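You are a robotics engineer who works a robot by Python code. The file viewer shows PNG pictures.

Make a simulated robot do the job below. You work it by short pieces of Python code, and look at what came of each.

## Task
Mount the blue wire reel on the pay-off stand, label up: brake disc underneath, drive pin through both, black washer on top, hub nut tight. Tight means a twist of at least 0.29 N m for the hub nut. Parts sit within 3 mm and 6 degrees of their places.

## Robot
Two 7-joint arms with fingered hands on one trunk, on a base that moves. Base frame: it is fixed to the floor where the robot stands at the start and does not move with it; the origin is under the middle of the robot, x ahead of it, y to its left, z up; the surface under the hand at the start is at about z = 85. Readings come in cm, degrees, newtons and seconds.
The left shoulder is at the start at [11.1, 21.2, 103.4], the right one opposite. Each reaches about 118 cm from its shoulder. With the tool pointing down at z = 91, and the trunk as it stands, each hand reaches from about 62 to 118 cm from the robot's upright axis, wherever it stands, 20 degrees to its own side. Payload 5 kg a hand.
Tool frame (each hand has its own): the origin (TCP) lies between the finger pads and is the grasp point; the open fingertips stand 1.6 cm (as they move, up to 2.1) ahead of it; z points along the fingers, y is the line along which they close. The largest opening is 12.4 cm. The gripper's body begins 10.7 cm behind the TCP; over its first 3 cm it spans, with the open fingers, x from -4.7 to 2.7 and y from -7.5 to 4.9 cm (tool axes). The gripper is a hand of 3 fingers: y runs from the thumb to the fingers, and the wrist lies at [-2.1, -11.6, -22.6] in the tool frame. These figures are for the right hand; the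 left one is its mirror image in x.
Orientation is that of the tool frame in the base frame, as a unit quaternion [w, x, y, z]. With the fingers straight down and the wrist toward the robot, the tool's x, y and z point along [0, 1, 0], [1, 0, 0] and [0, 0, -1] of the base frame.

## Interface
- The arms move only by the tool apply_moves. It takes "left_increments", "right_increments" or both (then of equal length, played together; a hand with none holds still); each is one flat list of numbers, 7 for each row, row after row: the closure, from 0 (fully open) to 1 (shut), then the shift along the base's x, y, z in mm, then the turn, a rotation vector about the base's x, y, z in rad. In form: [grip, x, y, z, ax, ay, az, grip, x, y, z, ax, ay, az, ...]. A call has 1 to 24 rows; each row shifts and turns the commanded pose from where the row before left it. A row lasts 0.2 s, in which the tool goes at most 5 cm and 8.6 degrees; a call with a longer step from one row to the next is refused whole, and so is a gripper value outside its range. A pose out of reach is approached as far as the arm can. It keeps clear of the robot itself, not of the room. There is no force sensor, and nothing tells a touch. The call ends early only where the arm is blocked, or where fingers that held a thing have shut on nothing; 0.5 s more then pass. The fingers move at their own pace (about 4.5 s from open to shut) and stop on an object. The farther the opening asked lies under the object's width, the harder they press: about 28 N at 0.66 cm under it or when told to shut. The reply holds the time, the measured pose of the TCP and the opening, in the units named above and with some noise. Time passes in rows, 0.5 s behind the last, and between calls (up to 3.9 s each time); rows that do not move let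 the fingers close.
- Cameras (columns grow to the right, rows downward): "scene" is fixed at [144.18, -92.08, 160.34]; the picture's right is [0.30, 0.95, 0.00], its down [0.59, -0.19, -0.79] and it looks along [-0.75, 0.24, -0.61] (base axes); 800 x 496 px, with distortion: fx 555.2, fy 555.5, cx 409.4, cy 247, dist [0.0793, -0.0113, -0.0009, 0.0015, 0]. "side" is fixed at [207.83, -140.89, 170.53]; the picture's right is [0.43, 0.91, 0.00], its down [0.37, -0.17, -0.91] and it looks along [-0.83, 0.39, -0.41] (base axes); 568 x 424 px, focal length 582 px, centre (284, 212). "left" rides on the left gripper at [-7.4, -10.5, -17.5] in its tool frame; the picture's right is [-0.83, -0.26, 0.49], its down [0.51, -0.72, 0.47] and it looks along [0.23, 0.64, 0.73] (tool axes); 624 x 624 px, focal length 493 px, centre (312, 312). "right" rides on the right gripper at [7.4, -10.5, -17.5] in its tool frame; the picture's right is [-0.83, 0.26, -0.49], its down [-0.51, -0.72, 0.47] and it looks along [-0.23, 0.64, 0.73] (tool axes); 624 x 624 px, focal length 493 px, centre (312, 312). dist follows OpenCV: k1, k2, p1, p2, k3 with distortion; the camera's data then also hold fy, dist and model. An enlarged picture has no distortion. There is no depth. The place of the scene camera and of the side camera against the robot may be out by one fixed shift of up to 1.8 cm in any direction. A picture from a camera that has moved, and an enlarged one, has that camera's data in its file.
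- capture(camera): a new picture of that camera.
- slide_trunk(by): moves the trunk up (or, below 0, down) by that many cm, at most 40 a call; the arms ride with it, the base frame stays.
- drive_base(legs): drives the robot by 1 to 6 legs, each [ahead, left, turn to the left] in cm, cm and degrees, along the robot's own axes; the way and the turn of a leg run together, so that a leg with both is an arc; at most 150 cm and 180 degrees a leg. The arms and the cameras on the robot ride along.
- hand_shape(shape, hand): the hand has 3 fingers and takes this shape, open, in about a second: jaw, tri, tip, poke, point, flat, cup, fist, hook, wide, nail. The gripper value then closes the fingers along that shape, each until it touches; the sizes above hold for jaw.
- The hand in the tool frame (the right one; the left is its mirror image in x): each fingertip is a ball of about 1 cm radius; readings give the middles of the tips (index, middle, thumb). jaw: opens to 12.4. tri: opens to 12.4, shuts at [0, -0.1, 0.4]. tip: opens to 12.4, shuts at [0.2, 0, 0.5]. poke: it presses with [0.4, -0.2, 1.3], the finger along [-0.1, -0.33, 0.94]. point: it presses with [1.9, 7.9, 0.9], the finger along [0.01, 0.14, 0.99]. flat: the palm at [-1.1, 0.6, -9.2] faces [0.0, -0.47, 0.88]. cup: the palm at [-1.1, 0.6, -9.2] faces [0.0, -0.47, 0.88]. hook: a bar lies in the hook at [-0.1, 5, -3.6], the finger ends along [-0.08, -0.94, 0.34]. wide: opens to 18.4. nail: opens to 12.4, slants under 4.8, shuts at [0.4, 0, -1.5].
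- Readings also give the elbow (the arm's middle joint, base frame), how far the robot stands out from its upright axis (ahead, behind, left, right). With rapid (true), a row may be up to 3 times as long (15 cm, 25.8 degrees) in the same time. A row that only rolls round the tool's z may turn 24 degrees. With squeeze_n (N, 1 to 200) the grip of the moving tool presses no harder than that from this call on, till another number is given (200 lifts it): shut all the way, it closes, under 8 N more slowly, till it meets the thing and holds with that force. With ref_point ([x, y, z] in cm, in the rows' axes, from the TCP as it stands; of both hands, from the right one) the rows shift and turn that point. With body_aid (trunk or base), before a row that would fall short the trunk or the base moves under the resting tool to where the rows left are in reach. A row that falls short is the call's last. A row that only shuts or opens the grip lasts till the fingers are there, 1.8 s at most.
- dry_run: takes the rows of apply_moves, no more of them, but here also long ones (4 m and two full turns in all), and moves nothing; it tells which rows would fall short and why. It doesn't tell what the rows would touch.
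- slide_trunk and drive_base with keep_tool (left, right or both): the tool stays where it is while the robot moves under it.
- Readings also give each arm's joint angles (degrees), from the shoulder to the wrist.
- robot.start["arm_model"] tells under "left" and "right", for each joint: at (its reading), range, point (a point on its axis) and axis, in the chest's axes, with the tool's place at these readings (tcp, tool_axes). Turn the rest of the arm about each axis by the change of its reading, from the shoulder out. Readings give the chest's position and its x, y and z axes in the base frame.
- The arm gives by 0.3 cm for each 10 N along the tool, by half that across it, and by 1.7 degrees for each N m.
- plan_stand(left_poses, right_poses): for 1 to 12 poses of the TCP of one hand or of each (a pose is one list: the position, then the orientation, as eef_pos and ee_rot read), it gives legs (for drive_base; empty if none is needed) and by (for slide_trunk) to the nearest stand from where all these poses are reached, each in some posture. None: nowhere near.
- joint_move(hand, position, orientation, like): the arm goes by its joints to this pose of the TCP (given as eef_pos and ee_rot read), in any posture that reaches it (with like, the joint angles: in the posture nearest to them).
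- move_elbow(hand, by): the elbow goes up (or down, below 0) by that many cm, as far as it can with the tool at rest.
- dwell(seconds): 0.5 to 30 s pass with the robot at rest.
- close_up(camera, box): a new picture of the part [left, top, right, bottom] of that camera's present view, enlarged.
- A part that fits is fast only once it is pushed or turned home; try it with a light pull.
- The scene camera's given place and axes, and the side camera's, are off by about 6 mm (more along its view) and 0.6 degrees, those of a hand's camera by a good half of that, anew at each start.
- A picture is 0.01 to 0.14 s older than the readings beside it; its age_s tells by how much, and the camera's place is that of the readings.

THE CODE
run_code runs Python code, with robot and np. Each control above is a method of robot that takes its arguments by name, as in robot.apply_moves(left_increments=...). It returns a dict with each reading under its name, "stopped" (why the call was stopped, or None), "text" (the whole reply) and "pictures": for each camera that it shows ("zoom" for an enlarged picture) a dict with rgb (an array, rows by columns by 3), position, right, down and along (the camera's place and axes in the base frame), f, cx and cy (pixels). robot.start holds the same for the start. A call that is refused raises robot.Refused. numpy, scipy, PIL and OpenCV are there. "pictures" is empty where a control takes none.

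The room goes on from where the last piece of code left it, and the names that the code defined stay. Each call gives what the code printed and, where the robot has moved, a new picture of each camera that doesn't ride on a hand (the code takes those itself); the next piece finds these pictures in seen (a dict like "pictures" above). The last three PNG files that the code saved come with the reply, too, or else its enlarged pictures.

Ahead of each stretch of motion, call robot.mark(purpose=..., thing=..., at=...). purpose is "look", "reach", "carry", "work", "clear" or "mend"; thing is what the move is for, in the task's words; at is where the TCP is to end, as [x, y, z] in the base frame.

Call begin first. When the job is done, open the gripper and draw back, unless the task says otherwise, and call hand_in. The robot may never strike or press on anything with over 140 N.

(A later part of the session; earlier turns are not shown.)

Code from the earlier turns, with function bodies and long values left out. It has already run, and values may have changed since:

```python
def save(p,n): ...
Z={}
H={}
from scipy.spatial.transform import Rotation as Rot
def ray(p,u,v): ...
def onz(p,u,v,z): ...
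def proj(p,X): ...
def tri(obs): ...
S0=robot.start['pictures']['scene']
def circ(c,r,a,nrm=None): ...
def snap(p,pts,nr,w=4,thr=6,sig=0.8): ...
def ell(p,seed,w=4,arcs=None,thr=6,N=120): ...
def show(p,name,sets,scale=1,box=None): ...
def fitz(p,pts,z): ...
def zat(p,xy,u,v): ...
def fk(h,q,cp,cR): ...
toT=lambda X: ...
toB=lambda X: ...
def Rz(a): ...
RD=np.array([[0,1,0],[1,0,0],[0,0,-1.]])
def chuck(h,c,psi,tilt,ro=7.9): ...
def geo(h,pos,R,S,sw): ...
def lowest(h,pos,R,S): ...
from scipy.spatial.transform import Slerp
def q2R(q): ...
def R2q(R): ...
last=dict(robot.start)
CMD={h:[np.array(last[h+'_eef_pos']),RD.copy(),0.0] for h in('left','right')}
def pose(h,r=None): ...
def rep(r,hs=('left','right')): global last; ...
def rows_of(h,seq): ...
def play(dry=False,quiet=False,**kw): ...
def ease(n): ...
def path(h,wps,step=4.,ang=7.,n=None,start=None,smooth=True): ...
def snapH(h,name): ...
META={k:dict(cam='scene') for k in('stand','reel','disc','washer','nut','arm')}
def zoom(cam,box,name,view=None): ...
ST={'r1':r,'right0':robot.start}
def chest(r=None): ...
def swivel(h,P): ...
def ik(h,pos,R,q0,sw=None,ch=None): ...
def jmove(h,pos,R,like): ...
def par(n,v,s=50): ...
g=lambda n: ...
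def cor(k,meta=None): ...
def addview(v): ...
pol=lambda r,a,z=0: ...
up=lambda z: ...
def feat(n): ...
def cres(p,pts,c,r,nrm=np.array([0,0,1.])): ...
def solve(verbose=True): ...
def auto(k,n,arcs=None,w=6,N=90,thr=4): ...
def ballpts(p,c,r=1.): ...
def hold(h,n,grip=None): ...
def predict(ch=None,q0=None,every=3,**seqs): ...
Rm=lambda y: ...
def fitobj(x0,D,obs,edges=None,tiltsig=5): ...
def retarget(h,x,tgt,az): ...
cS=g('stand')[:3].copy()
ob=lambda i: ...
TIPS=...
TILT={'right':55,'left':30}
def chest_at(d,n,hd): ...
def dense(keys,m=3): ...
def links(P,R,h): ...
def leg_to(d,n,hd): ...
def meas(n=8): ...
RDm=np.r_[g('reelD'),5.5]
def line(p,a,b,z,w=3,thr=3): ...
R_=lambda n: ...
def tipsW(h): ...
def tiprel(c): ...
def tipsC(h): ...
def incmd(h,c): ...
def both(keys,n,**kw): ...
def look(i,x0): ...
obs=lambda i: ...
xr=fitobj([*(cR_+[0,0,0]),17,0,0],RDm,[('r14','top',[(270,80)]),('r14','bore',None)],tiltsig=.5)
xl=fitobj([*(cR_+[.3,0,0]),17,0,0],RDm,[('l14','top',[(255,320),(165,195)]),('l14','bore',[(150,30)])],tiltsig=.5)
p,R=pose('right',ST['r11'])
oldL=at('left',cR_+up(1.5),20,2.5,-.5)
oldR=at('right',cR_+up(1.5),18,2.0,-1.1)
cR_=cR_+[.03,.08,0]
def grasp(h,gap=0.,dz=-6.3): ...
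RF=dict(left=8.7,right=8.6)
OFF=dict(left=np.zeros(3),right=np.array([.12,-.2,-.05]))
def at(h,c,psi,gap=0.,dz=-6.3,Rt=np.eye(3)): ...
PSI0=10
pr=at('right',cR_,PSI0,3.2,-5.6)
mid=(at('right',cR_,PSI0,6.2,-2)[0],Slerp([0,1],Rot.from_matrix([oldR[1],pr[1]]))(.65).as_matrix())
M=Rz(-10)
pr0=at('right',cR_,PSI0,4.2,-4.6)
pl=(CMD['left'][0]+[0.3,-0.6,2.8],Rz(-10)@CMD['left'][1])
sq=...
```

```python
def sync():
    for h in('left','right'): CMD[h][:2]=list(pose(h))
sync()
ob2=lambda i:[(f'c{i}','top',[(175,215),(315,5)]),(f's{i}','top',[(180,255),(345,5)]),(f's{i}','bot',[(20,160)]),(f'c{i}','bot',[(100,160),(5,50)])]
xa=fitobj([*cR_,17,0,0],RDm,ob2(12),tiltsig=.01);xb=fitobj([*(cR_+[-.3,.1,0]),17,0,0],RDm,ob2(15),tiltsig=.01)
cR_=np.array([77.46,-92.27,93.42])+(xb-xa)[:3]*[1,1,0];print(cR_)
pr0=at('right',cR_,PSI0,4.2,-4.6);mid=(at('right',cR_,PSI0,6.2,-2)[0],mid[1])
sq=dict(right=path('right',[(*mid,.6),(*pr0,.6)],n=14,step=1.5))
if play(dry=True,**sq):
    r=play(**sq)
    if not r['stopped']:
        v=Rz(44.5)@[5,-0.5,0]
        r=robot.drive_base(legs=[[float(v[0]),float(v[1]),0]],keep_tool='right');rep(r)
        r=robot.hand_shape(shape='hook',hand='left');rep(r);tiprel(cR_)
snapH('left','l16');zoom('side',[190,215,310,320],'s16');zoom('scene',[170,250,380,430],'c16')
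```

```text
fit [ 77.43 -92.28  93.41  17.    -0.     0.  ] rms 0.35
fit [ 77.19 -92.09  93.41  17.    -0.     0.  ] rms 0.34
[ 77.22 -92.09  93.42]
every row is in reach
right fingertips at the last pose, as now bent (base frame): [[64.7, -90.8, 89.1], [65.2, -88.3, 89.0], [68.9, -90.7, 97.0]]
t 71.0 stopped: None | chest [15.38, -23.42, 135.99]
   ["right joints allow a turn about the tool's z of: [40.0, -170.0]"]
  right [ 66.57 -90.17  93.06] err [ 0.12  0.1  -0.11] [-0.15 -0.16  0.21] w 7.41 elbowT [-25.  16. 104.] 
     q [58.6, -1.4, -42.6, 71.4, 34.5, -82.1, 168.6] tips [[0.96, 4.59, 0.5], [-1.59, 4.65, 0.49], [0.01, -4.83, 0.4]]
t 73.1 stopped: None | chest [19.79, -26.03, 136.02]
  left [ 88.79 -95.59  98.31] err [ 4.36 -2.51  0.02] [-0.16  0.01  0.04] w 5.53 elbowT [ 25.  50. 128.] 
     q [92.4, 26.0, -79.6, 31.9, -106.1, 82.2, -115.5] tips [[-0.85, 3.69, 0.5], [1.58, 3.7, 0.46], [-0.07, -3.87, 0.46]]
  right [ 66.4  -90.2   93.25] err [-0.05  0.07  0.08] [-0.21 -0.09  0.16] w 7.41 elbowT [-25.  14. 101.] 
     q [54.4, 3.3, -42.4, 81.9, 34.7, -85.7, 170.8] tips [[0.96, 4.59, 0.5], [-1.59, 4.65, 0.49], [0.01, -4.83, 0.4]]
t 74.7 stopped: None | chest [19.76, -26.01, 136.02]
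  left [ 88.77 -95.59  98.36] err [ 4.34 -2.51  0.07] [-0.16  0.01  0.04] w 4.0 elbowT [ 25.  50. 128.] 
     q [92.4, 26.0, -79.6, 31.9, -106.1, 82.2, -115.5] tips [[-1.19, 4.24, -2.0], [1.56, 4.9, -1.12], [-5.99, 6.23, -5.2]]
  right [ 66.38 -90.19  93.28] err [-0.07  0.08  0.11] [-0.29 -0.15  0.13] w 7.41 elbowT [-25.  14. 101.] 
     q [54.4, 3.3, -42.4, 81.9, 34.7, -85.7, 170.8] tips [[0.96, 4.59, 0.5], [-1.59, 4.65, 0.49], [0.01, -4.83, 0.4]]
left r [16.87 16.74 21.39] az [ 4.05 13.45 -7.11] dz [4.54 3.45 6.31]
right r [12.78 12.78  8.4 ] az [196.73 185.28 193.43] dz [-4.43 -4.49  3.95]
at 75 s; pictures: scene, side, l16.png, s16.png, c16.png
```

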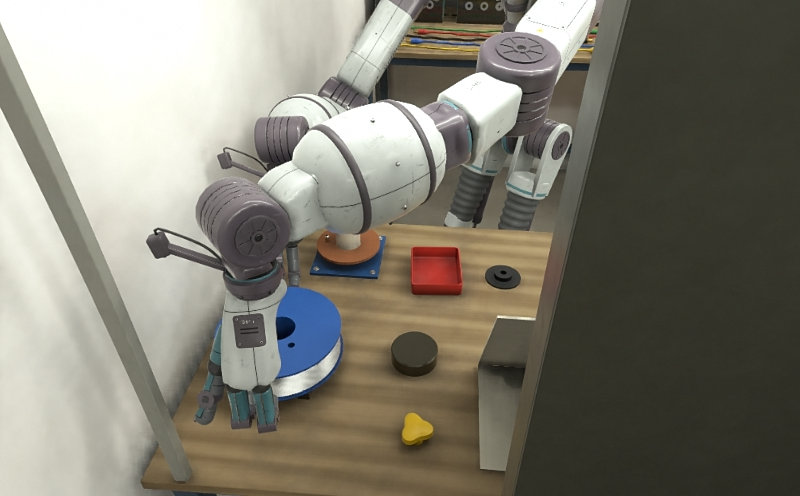

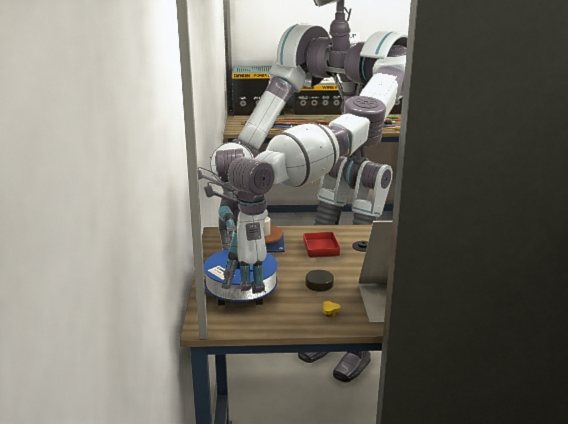

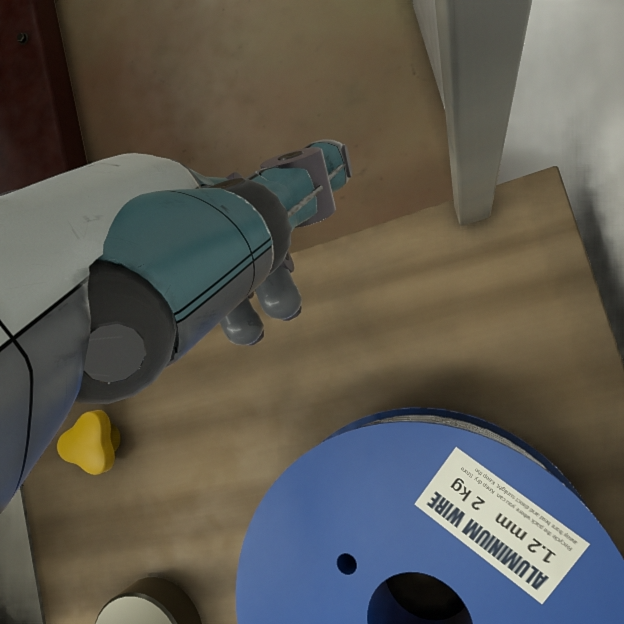

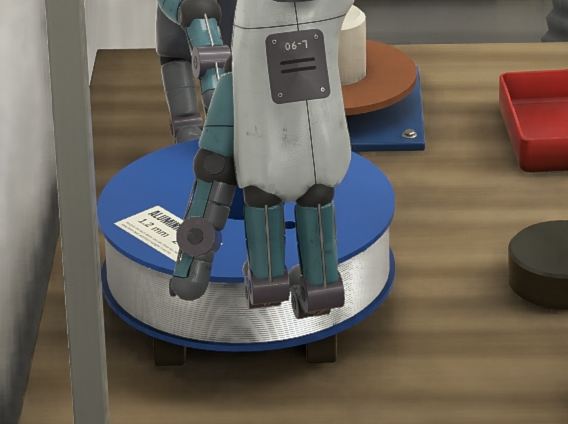

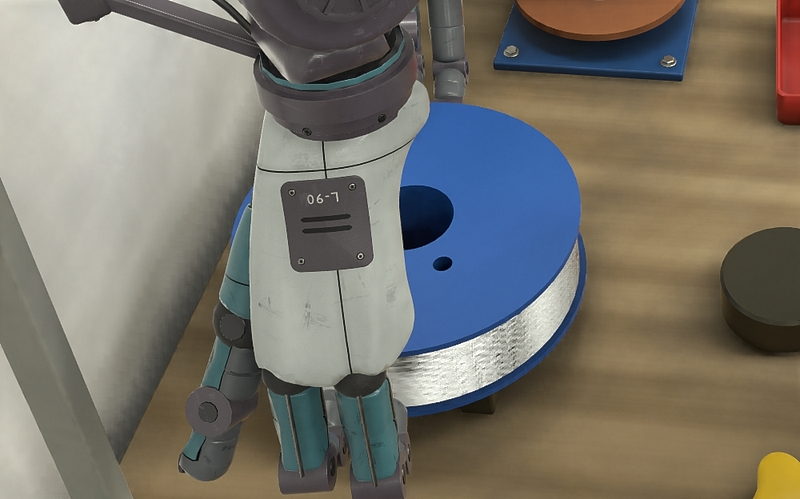

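```python
sync();CMD['left'][2]=0.0;CMD['right'][:2]=list(pr0)
p,R=pose('right',ST['r11'])
for n,a,b in[('idx MCP',(245,199),(169,173)),('thumb CMC',(401,130),(298,116))]:
    X,e=tri([(cor('c11hand'),*a),(cor('s11hand'),*b)]);print(n,(X-p)@R,e)
zoom('scene',[180,330,300,440],'c16h');zoom('side',[212,240,282,300],'s16h');zoom('left',[90,120,370,400],'l16h')
```

```text
idx MCP [ 1.63  3.53 -9.74] [0.04, 0.04]
thumb CMC [  1.99  -3.55 -11.53] [0.05, 0.05]
at 75 s; pictures: c16h.png, s16h.png, l16h.png
```

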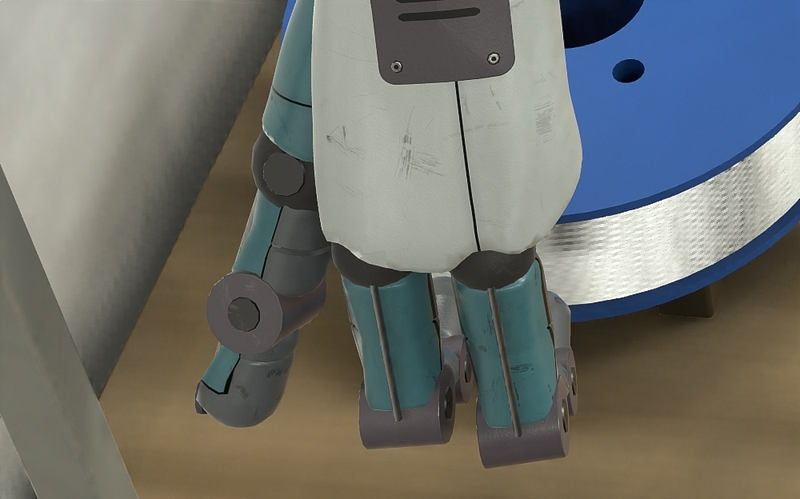

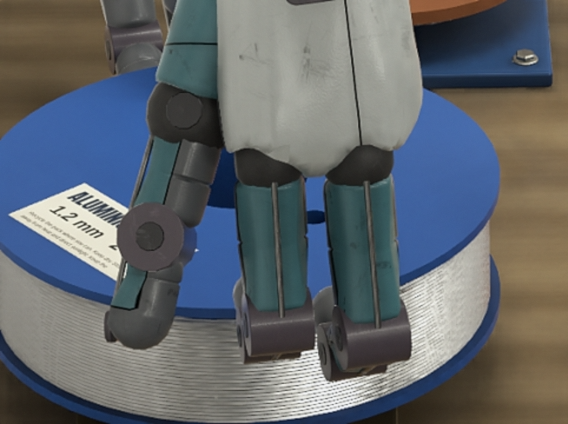

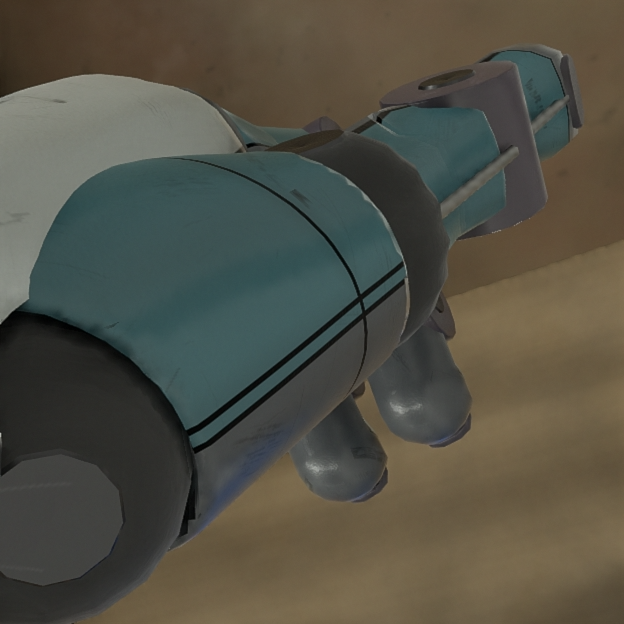

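```python
p,R=pose('left')
for n,a,b in[('thumb MCP face',(283,173),(183,108)),('thumb IP face',(243,314),(149,236)),('thumb tip',(240,387),(138,316)),('idx MCP',(380,246),(270,158)),('mid MCP',(493,256),(358,158))]:
    X,e=tri([(cor('c16h'),*a),(cor('s16h'),*b)]);print(n,(X-p)@R,e)
HK=dict(idx=[((-1.5,3.2,-9.6),1.2),((-1.5,6.85,-5.8),1.15),((-1.35,6.12,-2.68),1.05),((-1.19,4.24,-2.0),.85)],
        mid=[((1.3,3.8,-9.3),1.2),((1.5,8.0,-5.35),1.2),((1.55,6.97,-1.87),1.1),((1.56,4.9,-1.12),.9)],
        th=[((-1.6,-3.5,-11.6),1.7),((-3.3,0.6,-8.6),1.45),((-4.9,4.1,-6.6),1.3),((-5.99,6.23,-5.2),1.1)],
        p1=[((-1.5,-3,-13),1.6),((-1.5,2.2,-10.2),1.6)],p2=[((2,-3,-13),1.6),((2,2.6,-10),1.6)])
for k in('c16h','s16h','l16h'): show(Z[k],'o_'+k+'.png',[np.vstack([ballpts(cor(k),p+R@np.array(c),r) for c,r in v]) for v in list(HK.values())[:3]])
SP=[];SR=[];SN=[]
for n,v in HK.items():
    for i,((a,ra),(b,rb)) in enumerate(zip(v,v[1:])):
        for t in np.linspace(0,1,7): SP.append(np.array(a)*(1-t)+np.array(b)*t);SR.append(ra*(1-t)+rb*t);SN.append(n+str(i))
SP=np.array(SP);SR=np.array(SR);SN=np.array(SN)
def hookpose(t,ro,ga,rf=8.7,dz=-6.35,wi=.62):
    R=Rz(ga)@Rot.from_euler('x',ro,degrees=True).as_matrix()@Rot.from_euler('y',t,degrees=True).as_matrix()@RD
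    a,b=R@np.array(HK['idx'][3][0]),R@np.array(HK['mid'][3][0]);m=wi*a+(1-wi)*b
    return np.array([rf-a[0],-m[1],dz-a[2]]),R
post=toT(onz(cor(S0,dict(cam='scene')),182,477,85));print('post',post)
for t,ro,ga in[(36,14,20),(32,14,20),(32,16,30),(28,16,30),(36,16,30),(32,18,40),(28,18,40),(25,18,45)]:
    pp,R=hookpose(t,ro,ga);X=pp+SP@R.T;rr=np.linalg.norm(X[:,:2],axis=1)
    d=np.c_[rr-10,np.abs(X[:,2]+2.75)-2.75];sd=np.linalg.norm(np.maximum(d,0),axis=1)+np.minimum(d.max(1),0)-SR
    W=lambda v,gap=0:toT(cR_+Rz(PSI0-22.6)@(pp+[gap,0,0]+R@np.array(v)))
    tm=pp+R@np.array(HK['mid'][3][0])
    print((t,ro,ga),{n:round(float(sd[SN==n].min()),2) for n in('idx0','idx1','idx2','mid0','mid1','mid2','th0','th1','p10','p20')},'tab %.2f'%((X[:,2]-SR).min()+8.45),'mid r %.1f z %.2f'%(np.linalg.norm(tm[:2]),tm[2]),'cam',W([-7.4,-11,-18.3]).round(1),'wrist',W([2.13,-11.58,-22.55]).round(1))
```

```text
thumb MCP face [ -3.85   1.51 -10.14] [0.08, 0.08]
thumb IP face [-5.48  4.66 -7.66] [0.05, 0.05]
thumb tip [-6.06  6.29 -5.45] [0.0, 0.0]
idx MCP [-1.42  3.75 -9.99] [0.04, 0.04]
mid MCP [  1.45   4.39 -10.17] [0.11, 0.11]
post [64.29  6.54 85.  ]
(36, 14, 20) {'idx0': 1.68, 'idx1': 0.37, 'idx2': -0.0, 'mid0': 0.95, 'mid1': 0.35, 'mid2': 0.35, 'th0': 0.33, 'th1': 0.33, 'p10': 1.25, 'p20': 0.62} tab 0.00 mid r 7.9 z -6.75 cam [ 55.2   4.8 107.1] wrist [ 52.8  13.1 113. ]
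(32, 14, 20) {'idx0': 1.3, 'idx1': 0.27, 'idx2': -0.0, 'mid0': 0.59, 'mid1': 0.25, 'mid2': 0.35, 'th0': -0.02, 'th1': -0.02, 'p10': 0.94, 'p20': 0.5} tab 0.15 mid r 8.0 z -6.75 cam [ 53.8   4.1 106.8] wrist [ 51.2  12.2 112.9]
(32, 16, 30) {'idx0': 1.42, 'idx1': 0.17, 'idx2': -0.0, 'mid0': 0.37, 'mid1': -0.19, 'mid2': 0.25, 'th0': 0.5, 'th1': 0.5, 'p10': 1.09, 'p20': 0.43} tab 0.26 mid r 7.5 z -6.65 cam [ 56.3   4.2 106.4] wrist [ 52.5  11.5 112.8]
(28, 16, 30) {'idx0': 1.1, 'idx1': 0.07, 'idx2': -0.0, 'mid0': 0.07, 'mid1': -0.33, 'mid2': 0.24, 'th0': 0.19, 'th1': 0.19, 'p10': 0.83, 'p20': 0.48} tab 0.41 mid r 7.6 z -6.64 cam [ 55.1   3.3 106.1] wrist [ 51.1  10.4 112.6]
(36, 16, 30) {'idx0': 1.69, 'idx1': 0.28, 'idx2': -0.0, 'mid0': 0.69, 'mid1': -0.03, 'mid2': 0.25, 'th0': 0.81, 'th1': 0.81, 'p10': 1.37, 'p20': 0.48} tab 0.11 mid r 7.4 z -6.65 cam [ 57.5   5.1 106.6] wrist [ 53.9  12.7 112.9]
(32, 18, 40) {'idx0': 1.4, 'idx1': 0.06, 'idx2': -0.0, 'mid0': 0.1, 'mid1': -0.66, 'mid2': 0.14, 'th0': 0.97, 'th1': 0.99, 'p10': 1.23, 'p20': 0.39} tab 0.37 mid r 7.0 z -6.54 cam [ 58.8   4.8 106. ] wrist [ 53.9  11.2 112.6]
(28, 18, 40) {'idx0': 1.2, 'idx1': -0.05, 'idx2': -0.0, 'mid0': -0.2, 'mid1': -0.76, 'mid2': 0.13, 'th0': 0.71, 'th1': 0.74, 'p10': 0.99, 'p20': 0.49} tab 0.52 mid r 7.1 z -6.53 cam [ 57.8   3.7 105.6] wrist [ 52.7   9.9 112.4]
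(25, 18, 45) {'idx0': 0.96, 'idx1': -0.2, 'idx2': -0.0, 'mid0': -0.61, 'mid1': -1.06, 'mid2': 0.11, 'th0': 0.7, 'th1': 0.73, 'p10': 0.86, 'p20': 0.59} tab 0.64 mid r 6.9 z -6.52 cam [ 58.1   3.4 105.3] wrist [ 52.4   9.  112.2]
at 75 s; pictures: o_c16h.png, o_s16h.png, o_l16h.png
```

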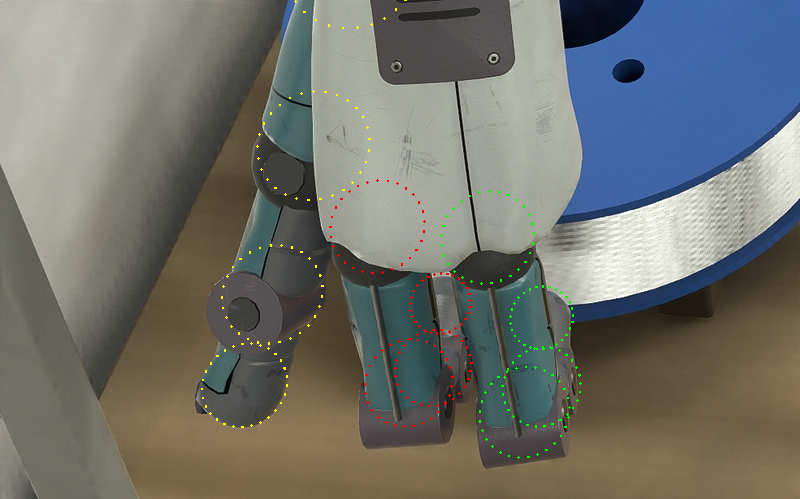

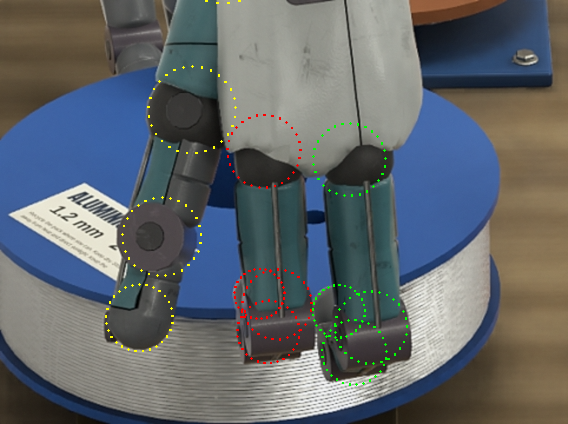

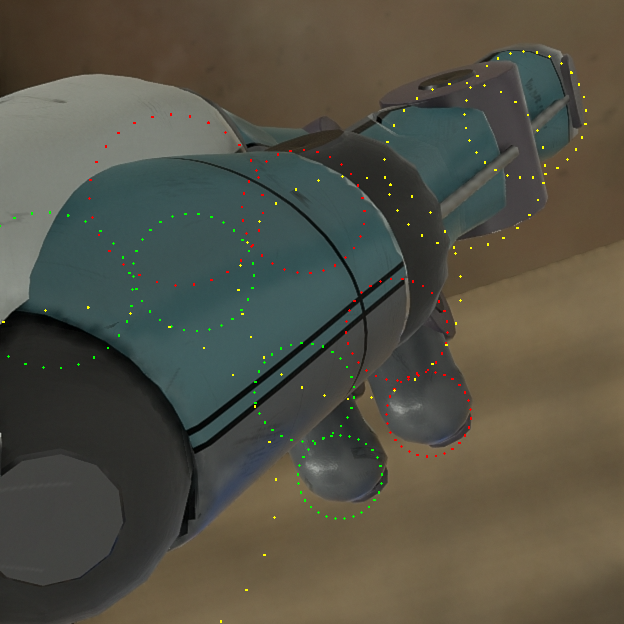

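```python
X,e=tri([(cor(seen['scene'],dict(cam='scene')),158,245),(cor(seen['side'],dict(cam='side')),209,190)]);print('left cam body',(X-p)@R,e)
_g=grasp
def grasp(h,gap=0.,dz=-6.3):
    if h=='right': return _g(h,gap,dz)
    pp,R=hookpose(31,13,21,dz=dz-.05);return pp+[gap*1.2,0,0],R
OFF=dict(left=np.zeros(3),right=np.zeros(3))
CMD['right'][0]=.5*(CMD['right'][0]+pose('right')[0])
r=robot.move_elbow(hand='right',by=-4);rep(r,['right'])
sq=dict(left=path('left',[(*at('left',cR_,PSI0,3.6,-1),0),(*at('left',cR_,PSI0,2.8,-6.1),0)],n=10,step=2),right=path('right',[(*at('right',cR_,PSI0,2.8,-6.1),.6)],n=10))
predict(**sq)
if play(dry=True,**sq): play(**sq);tiprel(cR_)
for h in('left','right'): k=h[0]+'17';snapH(h,k);Z[k]=H[k];META[k]=dict(cam=h)
zoom('side',[195,245,295,325],'s17')
```

```text
left cam body [  2.46 -15.07 -18.15] [0.06, 0.06]
t 76.2 stopped: None | chest [19.7, -26.07, 135.98]
  right [ 66.35 -90.43  93.17] err [-0.07 -0.2  -0.06] [-0.1  -0.13  0.15] w 7.41 elbowT [-21.  27.  98.] 
     q [44.9, -12.1, -20.6, 81.8, 13.6, -93.7, 153.0] tips [[0.96, 4.59, 0.5], [-1.59, 4.65, 0.49], [0.01, -4.83, 0.4]]
0  l e0.0 q[92, 25, -80, 30, -106, 83, -114] sw82 el[24, 50, 128] wall8 tab18 sign18 r e0.0 q[45, -12, -21, 82, 13, -94, 153] sw1 el[-21, 27, 98] wall3 tab8 sign40 arms 20
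3  l e0.3 q[92, 13, -82, 9, -107, 86, -113] sw69 el[19, 41, 128] wall6 tab14 sign22 r e0.0 q[45, -12, -22, 81, 14, -93, 154] sw2 el[-21, 26, 98] wall3 tab8 sign39 arms 13
6  l e1.4 q[90, 12, -83, 9, -106, 88, -107] sw-28 el[18, 40, 126] wall5 tab11 sign23 r e0.0 q[46, -12, -22, 79, 14, -92, 154] sw3 el[-21, 26, 98] wall4 tab7 sign39 arms 10
9  l e1.6 q[88, 11, -83, 9, -106, 85, -106] sw-29 el[18, 40, 124] wall5 tab8 sign22 r e0.0 q[46, -12, -22, 79, 14, -91, 154] sw3 el[-21, 26, 98] wall4 tab7 sign38 arms 9
left hand would fall short: row 4, 5, 6, 9 (row 4: the arm is stretched; short by 0.5 cm and 2.0 degrees; the last pose is in reach with the trunk moved by -5.0 cm; with body_aid the robot looks for a place from which the rows are in reach)
left fingertips at the last pose, as now bent (base frame): [[88.8, -95.7, 87.2], [88.4, -93.0, 86.9], [92.5, -100.5, 87.8]]
right fingertips at the last pose, as now bent (base frame): [[65.8, -91.0, 87.4], [66.3, -88.5, 87.3], [70.2, -91.0, 95.8]]
at 76 s; pictures: scene, side, l17.png, r17.png, s17.png
```

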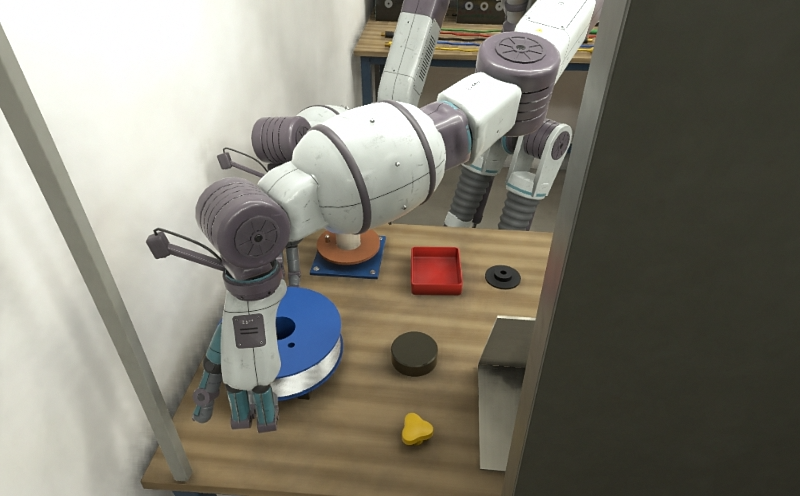

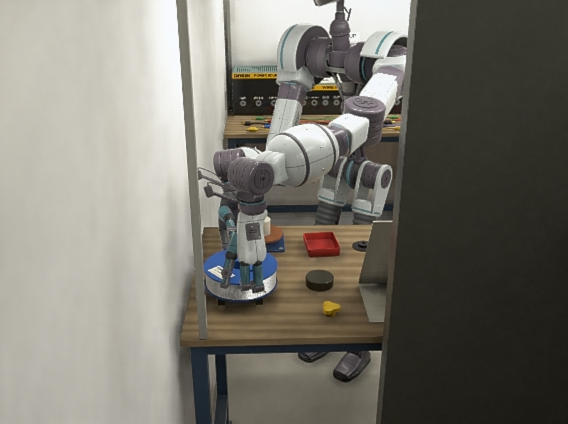

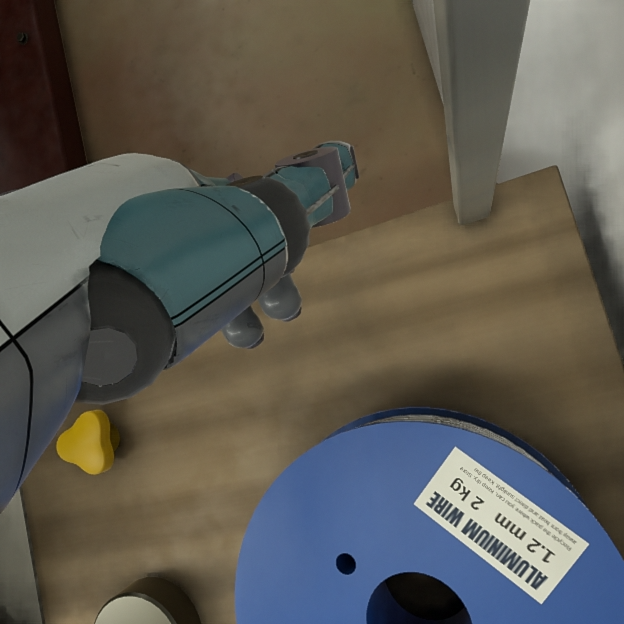

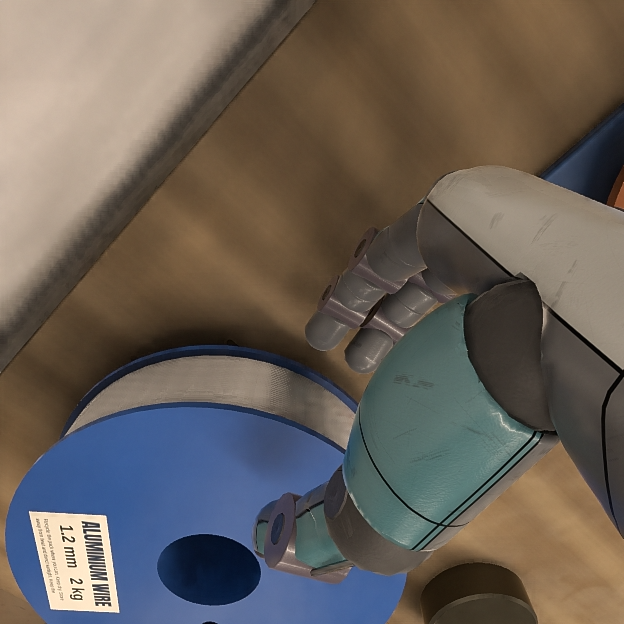

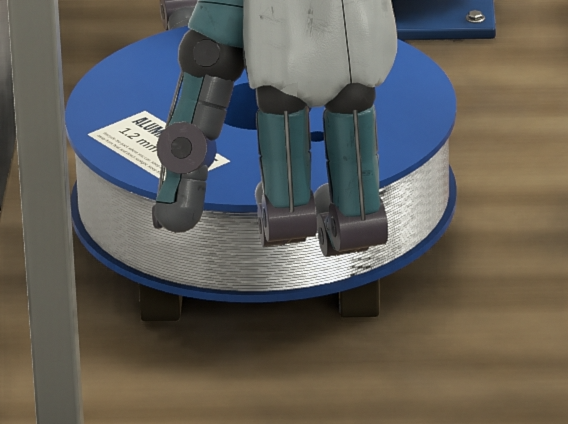

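```python
p,R=pose('left');print('left cam body',(X-p)@R if X.shape==(3,) else '',last['left_fingertips'])
def grasp(h,gap=0.,dz=-6.3):
    if h=='right': return _g(h,gap,dz)
    pp,R=hookpose(30-3.2*max(gap,0),12,21,dz=dz-.05);return pp+[gap*1.1,0,0],R
sq=dict(left=path('left',[(*at('left',cR_,PSI0,3.4,-1),0),(*at('left',cR_,PSI0,2.8,-6.1),0)],n=10,step=2),right=path('right',[(*at('right',cR_,PSI0,2.8,-6.1),.6)],n=10))
s2=both([(cR_,PSI0,2.8,-6.1),(cR_,PSI0,2.0,-6.5),(cR_,PSI0,0,-6.5),(cR_+up(2),PSI0,0,-6.5)],8)
def clr(pos,R,c):
    X=pos+SP@R.T-c;d=np.c_[np.linalg.norm(X[:,:2],axis=1)-10,np.abs(X[:,2]+2.75)-2.75];sd=np.linalg.norm(np.maximum(d,0),axis=1)+np.minimum(d.max(1),0)-SR
    return str(SN[sd.argmin()]),round(float(sd.min()),2),round(float((X[:,2]-SR).min()+c[2]-84.95),2)
print([clr(s[0],s[1],cR_) for s in sq['left']+s2['left']])
al={h:sq[h]+s2[h] for h in sq};predict(**al);play(dry=True,**al)
```

```text
left cam body [ -7.57 -11.22 -19.69] [[-1.19, 4.16, -2.02], [1.45, 4.71, -1.26], [-6.17, 5.93, -5.08]]
[('mid2', 6.03, 9.94), ('mid2', 5.1, 9.26), ('mid2', 3.95, 8.42), ('mid2', 2.83, 7.53), ('mid2', 1.85, 6.65), ('mid2', 1.07, 5.66), ('mid2', 0.71, 4.15), ('mid2', 0.51, 2.66), ('mid2', 0.41, 1.49), ('mid2', 0.7, 0.71), ('mid2', 0.64, 0.61), ('mid2', 0.59, 0.35), ('idx2', 0.36, 0.16), ('idx2', 0.2, 0.08), ('th0', -0.03, 0.0), ('th0', -0.2, 0.25), ('idx2', -1.3, 1.45), ('idx2', -1.8, 1.94)]
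0  l e0.0 q[92, 26, -80, 32, -107, 83, -113] sw82 el[25, 50, 128] wall8 tab18 sign18 r e0.0 q[45, -12, -21, 82, 13, -94, 153] sw1 el[-21, 27, 98] wall3 tab8 sign40 arms 20
3  l e0.0 q[91, 21, -84, 31, -112, 87, -101] sw86 el[23, 47, 127] wall5 tab15 sign21 r e0.0 q[45, -12, -22, 81, 14, -93, 154] sw2 el[-21, 26, 98] wall3 tab8 sign39 arms 15
6  l e0.0 q[89, 15, -86, 22, -114, 88, -97] sw87 el[20, 43, 125] wall3 tab11 sign24 r e0.0 q[46, -12, -22, 79, 14, -92, 154] sw3 el[-21, 26, 98] wall4 tab7 sign39 arms 9
9  l e0.1 q[88, 9, -86, 9, -113, 84, -103] sw83 el[17, 39, 123] wall3 tab8 sign25 r e0.0 q[46, -12, -22, 79, 14, -91, 154] sw3 el[-21, 26, 98] wall4 tab7 sign38 arms 6
12  l e0.0 q[88, 6, -84, 3, -111, 83, -106] sw-95 el[15, 37, 124] wall3 tab7 sign26 r e0.0 q[47, -12, -23, 76, 14, -90, 155] sw3 el[-20, 26, 99] wall4 tab6 sign38 arms 4
15  l e0.3 q[88, 6, -81, 2, -108, 86, -108] sw-97 el[15, 37, 124] wall4 tab7 sign25 r e0.0 q[48, -14, -23, 73, 14, -89, 155] sw3 el[-19, 26, 100] wall4 tab6 sign37 arms 4
17  l e0.7 q[89, 6, -81, 2, -108, 87, -108] sw-97 el[15, 37, 125] wall3 tab9 sign26 r e0.0 q[49, -14, -22, 74, 14, -90, 155] sw3 el[-18, 26, 100] wall4 tab8 sign37 arms 4
every row is in reach
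left fingertips at the last pose, as now bent (base frame): [[85.5, -95.0, 88.8], [85.1, -92.2, 88.5], [89.3, -99.7, 89.6]]
right fingertips at the last pose, as now bent (base frame): [[68.5, -91.6, 89.0], [69.0, -89.1, 89.0], [72.9, -91.6, 97.4]]
at 76 s; pictures: scene, side
```

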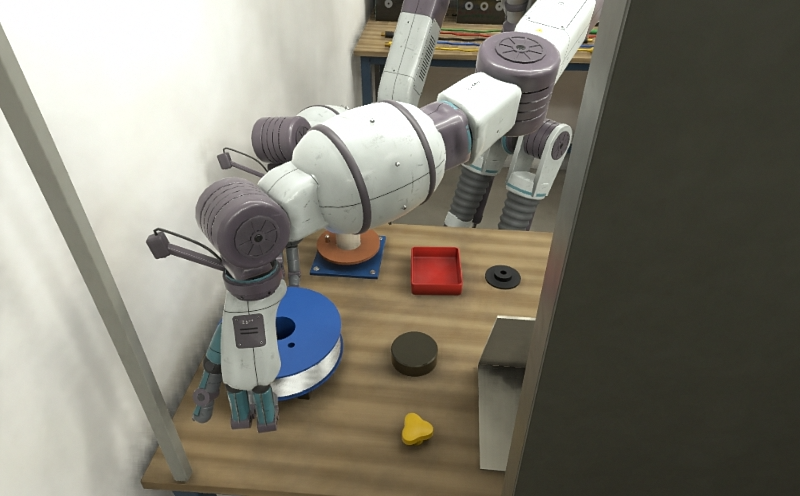

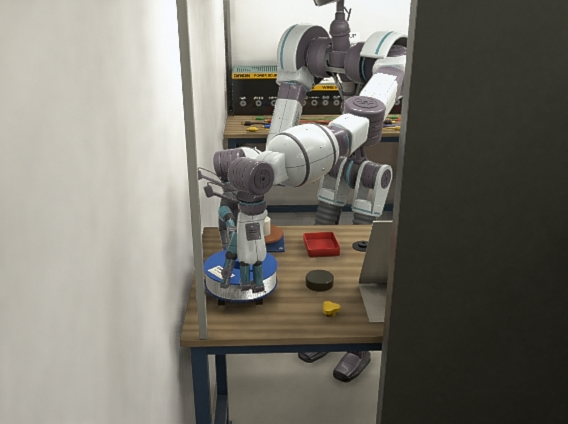

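```python
HK['th'][1]=((-3.5,0.85,-8.9),1.45);HK['idx'][3]=((-1.19,4.18,-2.02),.85);HK['mid'][3]=((1.5,4.76,-1.22),.9)
SP=[];SR=[];SN=[]
for n,v in HK.items():
    for i,((a,ra),(b,rb)) in enumerate(zip(v,v[1:])):
        for t in np.linspace(0,1,7): SP.append(np.array(a)*(1-t)+np.array(b)*t);SR.append(ra*(1-t)+rb*t);SN.append(n+str(i))
SP=np.array(SP);SR=np.array(SR);SN=np.array(SN)
def grasp(h,gap=0.,dz=-6.3):
    if h=='right': return _g(h,gap,dz)
    pp,R=hookpose(31-2.5*max(gap,0),12,21,dz=dz-.05);return pp+[gap*1.1,0,0],R
v=Rz(44.5)@[4.2,-0.8,0]
r=robot.drive_base(legs=[[float(v[0]),float(v[1]),0]],keep_tool='both');rep(r);sync()
sq=dict(left=path('left',[(*at('left',cR_,PSI0,3.5,-1),0),(*at('left',cR_,PSI0,2.9,-6.0),0)],n=10,step=2),right=path('right',[(*at('right',cR_,PSI0,2.9,-6.0),.6)],n=10))
predict(every=9,**sq)
if play(dry=True,**sq): play(**sq);tiprel(cR_)
for h in('left','right'): k=h[0]+'17';snapH(h,k);Z[k]=H[k];META[k]=dict(cam=h)
xr=fitobj([*cR_,17,0,0],RDm,[('r17','top',[(150,300)]),('r17','bore',[(60,300)]),('r17','bot',[(230,300)])],tiltsig=.2);print('R cmd frame',incmd('right',xr[:3])-cR_)
xl=fitobj([*(cR_+[.3,0,-.2]),17,0,0],RDm,[('l17','top',[(270,340),(165,195)]),('l17','bore',None)],tiltsig=.2);print('L cmd frame',incmd('left',xl[:3])-cR_)
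zoom('side',[195,245,295,325],'s17')
```

```text
t 78.4 stopped: None | chest [23.31, -28.35, 135.97]
  left [ 88.84 -95.51  98.21] err [ 0.07  0.08 -0.15] [0. 0. 0.] w 4.0 elbowT [ 31.  55. 127.] 
     q [90.6, 33.3, -80.0, 49.5, -106.5, 84.2, -105.4] tips [[-1.19, 4.16, -2.02], [1.45, 4.71, -1.26], [-6.17, 5.93, -5.08]]
  right [ 66.31 -90.37  93.34] err [-0.11 -0.14  0.11] [-0.23 -0.22  0.17] w 7.41 elbowT [-20.  27.  96.] 
     q [40.3, -10.5, -20.6, 89.9, 13.4, -97.1, 152.9] tips [[0.96, 4.59, 0.5], [-1.59, 4.65, 0.49], [0.01, -4.83, 0.4]]
0  l e0.0 q[90, 33, -80, 49, -107, 85, -104] sw83 el[31, 55, 127] wall8 tab17 sign14 r e0.0 q[40, -10, -21, 90, 13, -97, 153] sw1 el[-20, 27, 96] wall3 tab8 sign40 arms 23
9  l e0.0 q[87, 22, -86, 39, -110, 89, -88] sw88 el[27, 48, 123] wall3 tab8 sign18 r e0.0 q[41, -11, -21, 87, 13, -95, 153] sw1 el[-19, 27, 96] wall4 tab7 sign38 arms 13
every row is in reach
left fingertips at the last pose, as now bent (base frame): [[88.6, -95.7, 87.4], [88.3, -93.0, 87.1], [92.1, -100.6, 88.5]]
right fingertips at the last pose, as now bent (base frame): [[65.8, -90.8, 87.4], [66.3, -88.4, 87.4], [70.2, -90.9, 95.8]]
t 80.9 stopped: None | chest [23.35, -28.37, 135.95]
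   ["left joints allow a turn about the tool's z of: [80.0, -10.0]", "right joints allow a turn about the tool's z of: [40.0, -310.0]"]
  left [ 83.95 -95.17  87.72] err [0.11 0.01 0.26] [-0.19 -0.19 -0.15] w 4.0 elbowT [ 27.  48. 123.] 
     q [86.5, 23.0, -85.4, 40.1, -111.1, 89.8, -87.5] tips [[-1.19, 4.16, -2.02], [1.45, 4.71, -1.26], [-6.17, 5.93, -5.08]]
  right [ 67.7  -90.37  91.79] err [ 0.1  -0.02 -0.03] [-0.27 -0.26  0.23] w 7.41 elbowT [-22.  20.  97.] 
     q [45.3, -1.7, -32.4, 87.1, 24.5, -91.0, 163.6] tips [[0.96, 4.59, 0.5], [-1.59, 4.65, 0.49], [0.01, -4.83, 0.4]]
left r [12.03 11.3  17.26] az [ 5.13 18.35 -6.7 ] dz [-5.76 -6.12 -4.73]
right r [11.44 11.46  7.08] az [196.96 184.17 193.14] dz [-5.92 -5.98  2.46]
fit [ 77.19 -92.08  93.36  17.    -0.02   0.02] rms 0.36
R cmd frame [-0.13 -0.02 -0.08]
fit [ 77.58 -91.83  93.29  17.    -0.24   0.14] rms 0.48
L cmd frame [ 0.25  0.21 -0.36]
at 81 s; pictures: scene, side, o_r17.png, o_l17.png, s17.png
```

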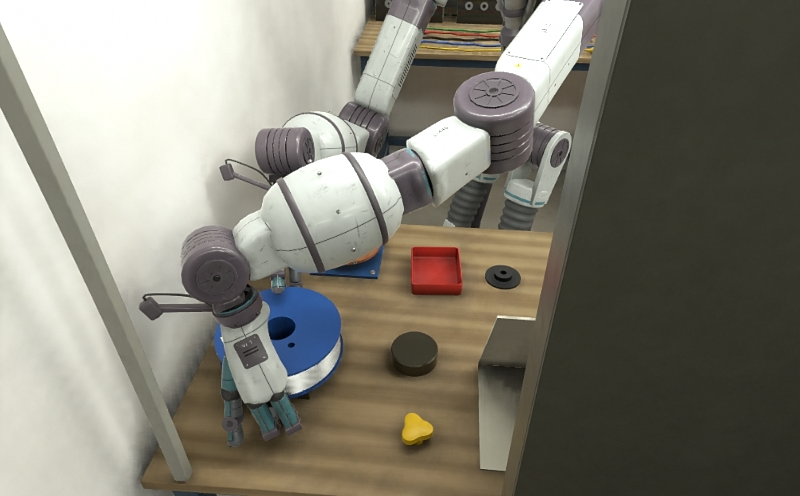

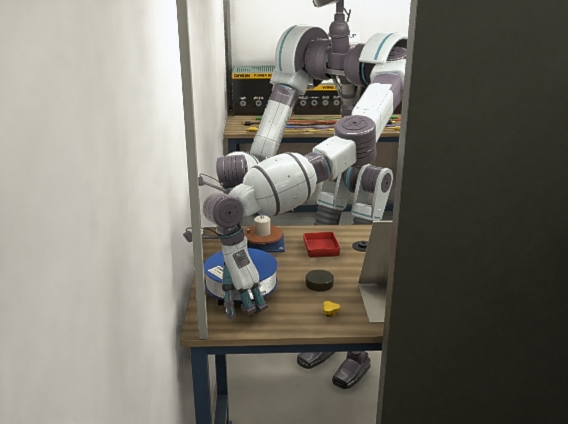

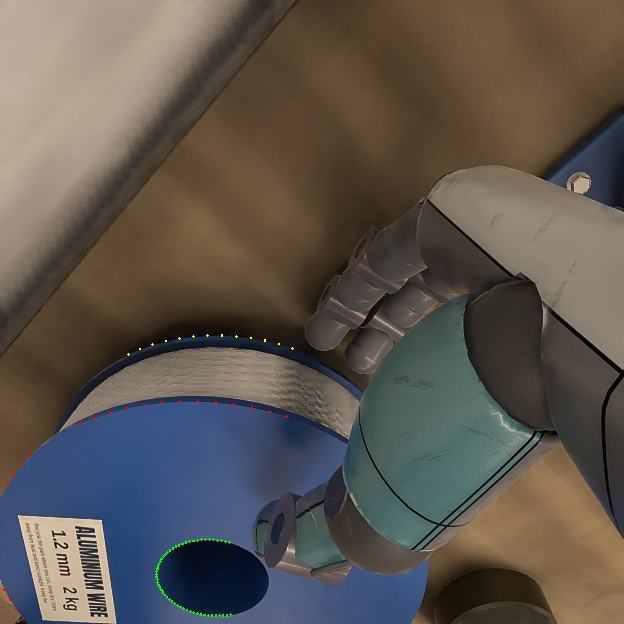

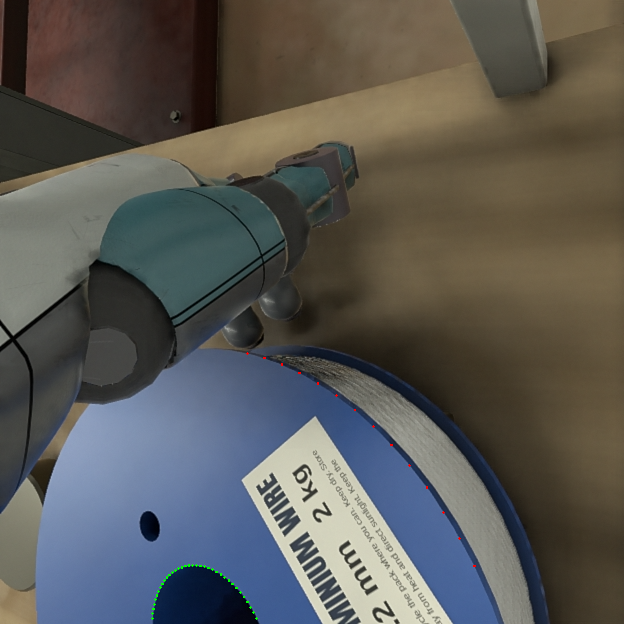

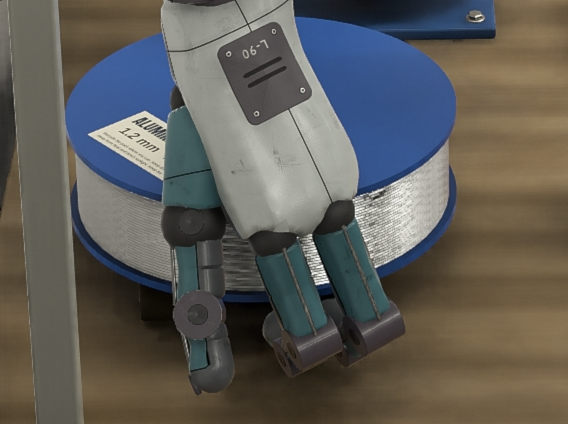

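```python
print('thumb px',proj(cor('s17'),tipsW('left')[2]),proj(cor('s17'),tipsC('left')[2]))
OFF=dict(left=np.array([0,0,-.18]),right=np.array([-.1,0,-.05]))
sq=both([(cR_,PSI0,2.9,-6.0),(cR_,PSI0,2.4,-6.52),(cR_,PSI0,0.6,-6.48),(cR_,PSI0,0,-6.4)],9)
play(**sq);tiprel(cR_)
for h in('left','right'): k=h[0]+'18';snapH(h,k);Z[k]=H[k];META[k]=dict(cam=h)
zoom('side',[195,245,295,325],'s18')
```

```text
thumb px [[213.03 370.99]] [[212.75 375.47]]
t 83.2 stopped: None | chest [23.32, -28.34, 135.99]
   ["left joints allow a turn about the tool's z of: [80.0, -20.0]", "right joints allow a turn about the tool's z of: [40.0, -310.0]"]
  left [ 80.7  -94.69  87.44] err [-0.06 -0.1  -0.01] [-0.17  0.13 -0.08] w 4.0 elbowT [ 28.  49. 122.] 
     q [84.9, 24.7, -82.2, 43.0, -106.4, 90.6, -86.6] tips [[-1.19, 4.16, -2.02], [1.35, 4.59, -1.25], [-6.17, 5.93, -5.08]]
  right [ 70.37 -91.11  91.14] err [ 0.04 -0.12 -0.23] [-0.23 -0.22  0.17] w 7.51 elbowT [-21.  19.  99.] 
     q [48.7, -1.7, -36.0, 82.2, 26.8, -87.6, 165.9] tips [[0.89, 4.77, 0.44], [-1.59, 4.65, 0.49], [0.01, -4.83, 0.4]]
left r [ 8.72  7.78 14.28] az [  2.43  19.85 -10.17] dz [-6.64 -6.98 -5.99]
right r [8.85 8.7  4.33] az [199.44 183.21 197.07] dz [-6.7  -6.63  1.81]
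at 83 s; pictures: scene, side, l18.png, r18.png, s18.png
```

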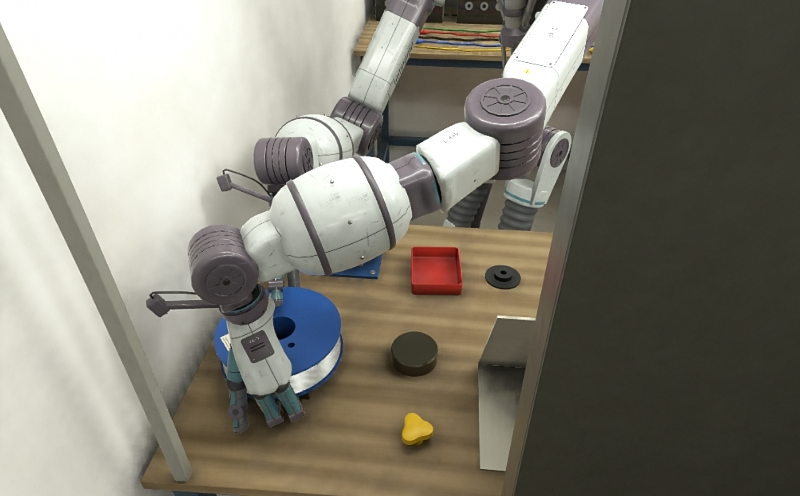

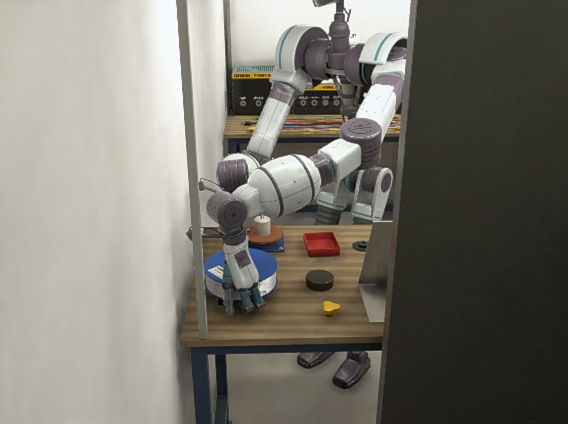

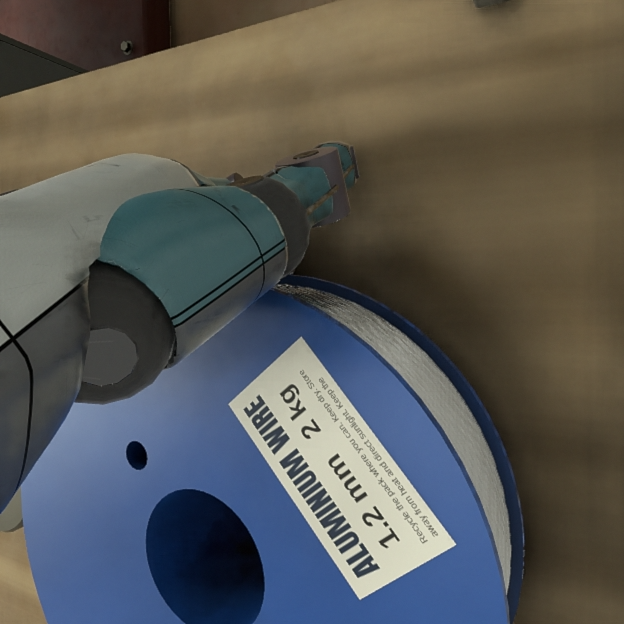

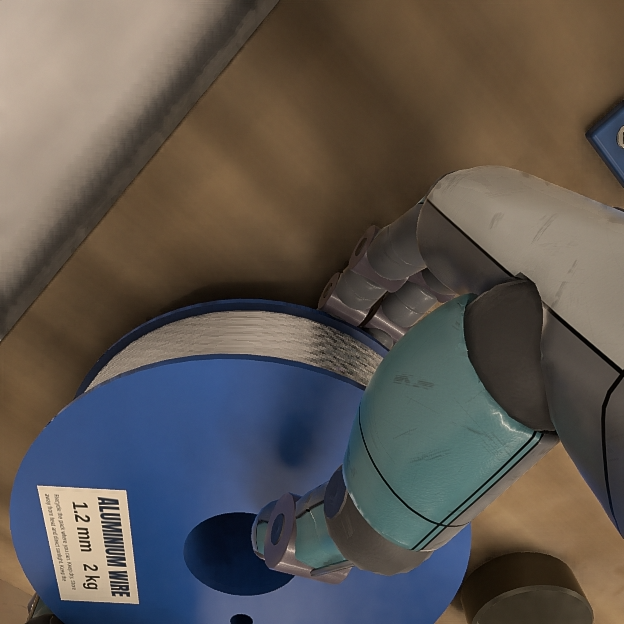

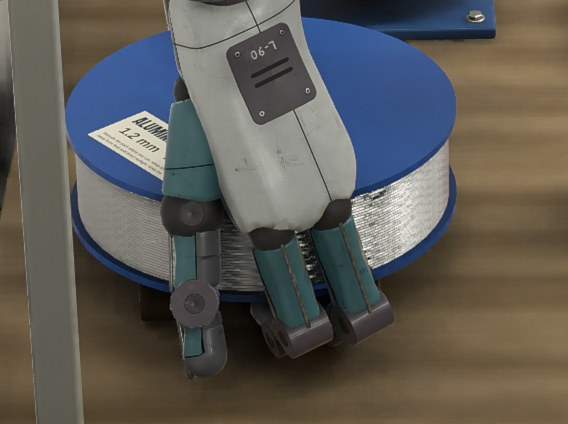

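```python
robot.mark(purpose='carry',thing='blue wire reel',at=[float(v) for v in at('right',np.r_[cS[:2],95.8],-8)[0]])
play(right=hold('right',1,1.0),squeeze_n=18);tiprel(cR_)
sq=both([(cR_,PSI0,0,-6.4),(cR_+up(2.4),PSI0,0,-6.4)],7)
play(**sq)
def lookR(i,x0,show_=True):
    for h in('left','right'): k=h[0]+str(i);snapH(h,k);Z[k]=H[k];META[k]=dict(cam=h)
    x=np.array(x0,float)
    for _ in range(2): x=fitobj(x,RDm,[(k,'top',[(165,290)]),(k,'bore',[(60,290)]),(k,'bot',[(225,275)])],tiltsig=5)
    tiprel(x[:3]);return x
xr=lookR(19,[*(cR_+up(1.6)),17,0,0]);zoom('side',[195,235,305,325],'s19');zoom('scene',[200,260,370,420],'c19')
```

```text
t 85.8 stopped: None | chest [23.34, -28.29, 136.0]
   ["right joints allow a turn about the tool's z of: [40.0, -310.0]"]
  right [ 70.42 -91.11  91.1 ] err [ 0.09 -0.12 -0.27] [-0.13 -0.35  0.14] w 6.03 elbowT [-20.  18.  98.] 
     q [48.5, -1.7, -35.9, 82.4, 26.8, -87.4, 165.8] tips [[0.81, 4.56, 0.53], [-1.59, 4.5, 0.51], [0.02, -3.32, 0.28]]
left r [ 8.74  7.84 14.29] az [ 2.83 21.57 -9.92] dz [-6.52 -6.88 -5.87]
right r [8.6  8.56 5.09] az [199.03 182.95 196.15] dz [-6.6  -6.54  0.49]
t 87.8 stopped: None | chest [23.61, -28.59, 135.93]
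   ["left joints allow a turn about the tool's z of: [80.0, -20.0]", "right joints allow a turn about the tool's z of: [40.0, -310.0]"]
  left [ 80.88 -94.71  89.68] err [ 0.12 -0.12 -0.17] [ 0.01  1.02 -0.32] w 4.0 elbowT [ 28.  50. 123.] 
     q [86.0, 25.7, -81.6, 44.7, -105.5, 92.4, -86.6] tips [[-1.21, 4.36, -2.02], [1.52, 4.66, -1.23], [-6.17, 5.93, -5.08]]
  right [ 70.49 -91.11  93.69] err [ 0.16 -0.12 -0.08] [-0.45 -0.2   0.23] w 5.94 elbowT [-20.  17.  99.] 
     q [50.5, -0.8, -37.2, 84.0, 28.6, -89.2, 167.7] tips [[0.76, 4.6, 0.49], [-1.61, 4.73, 0.53], [-0.24, -3.1, 0.24]]
fit [ 77.63 -92.    94.96  17.    -3.15  -1.58] rms 1.95
fit [ 77.6  -92.    95.1   17.    -2.29   1.29] rms 1.18
left r [ 8.71  7.6  14.17] az [  1.73  20.25 -11.14] dz [-6.27 -6.5  -5.59]
right r [8.96 8.92 5.5 ] az [199.51 184.28 194.38] dz [-5.71 -5.86  1.22]
at 88 s; pictures: scene, side, o_r19.png, s19.png, c19.png
```

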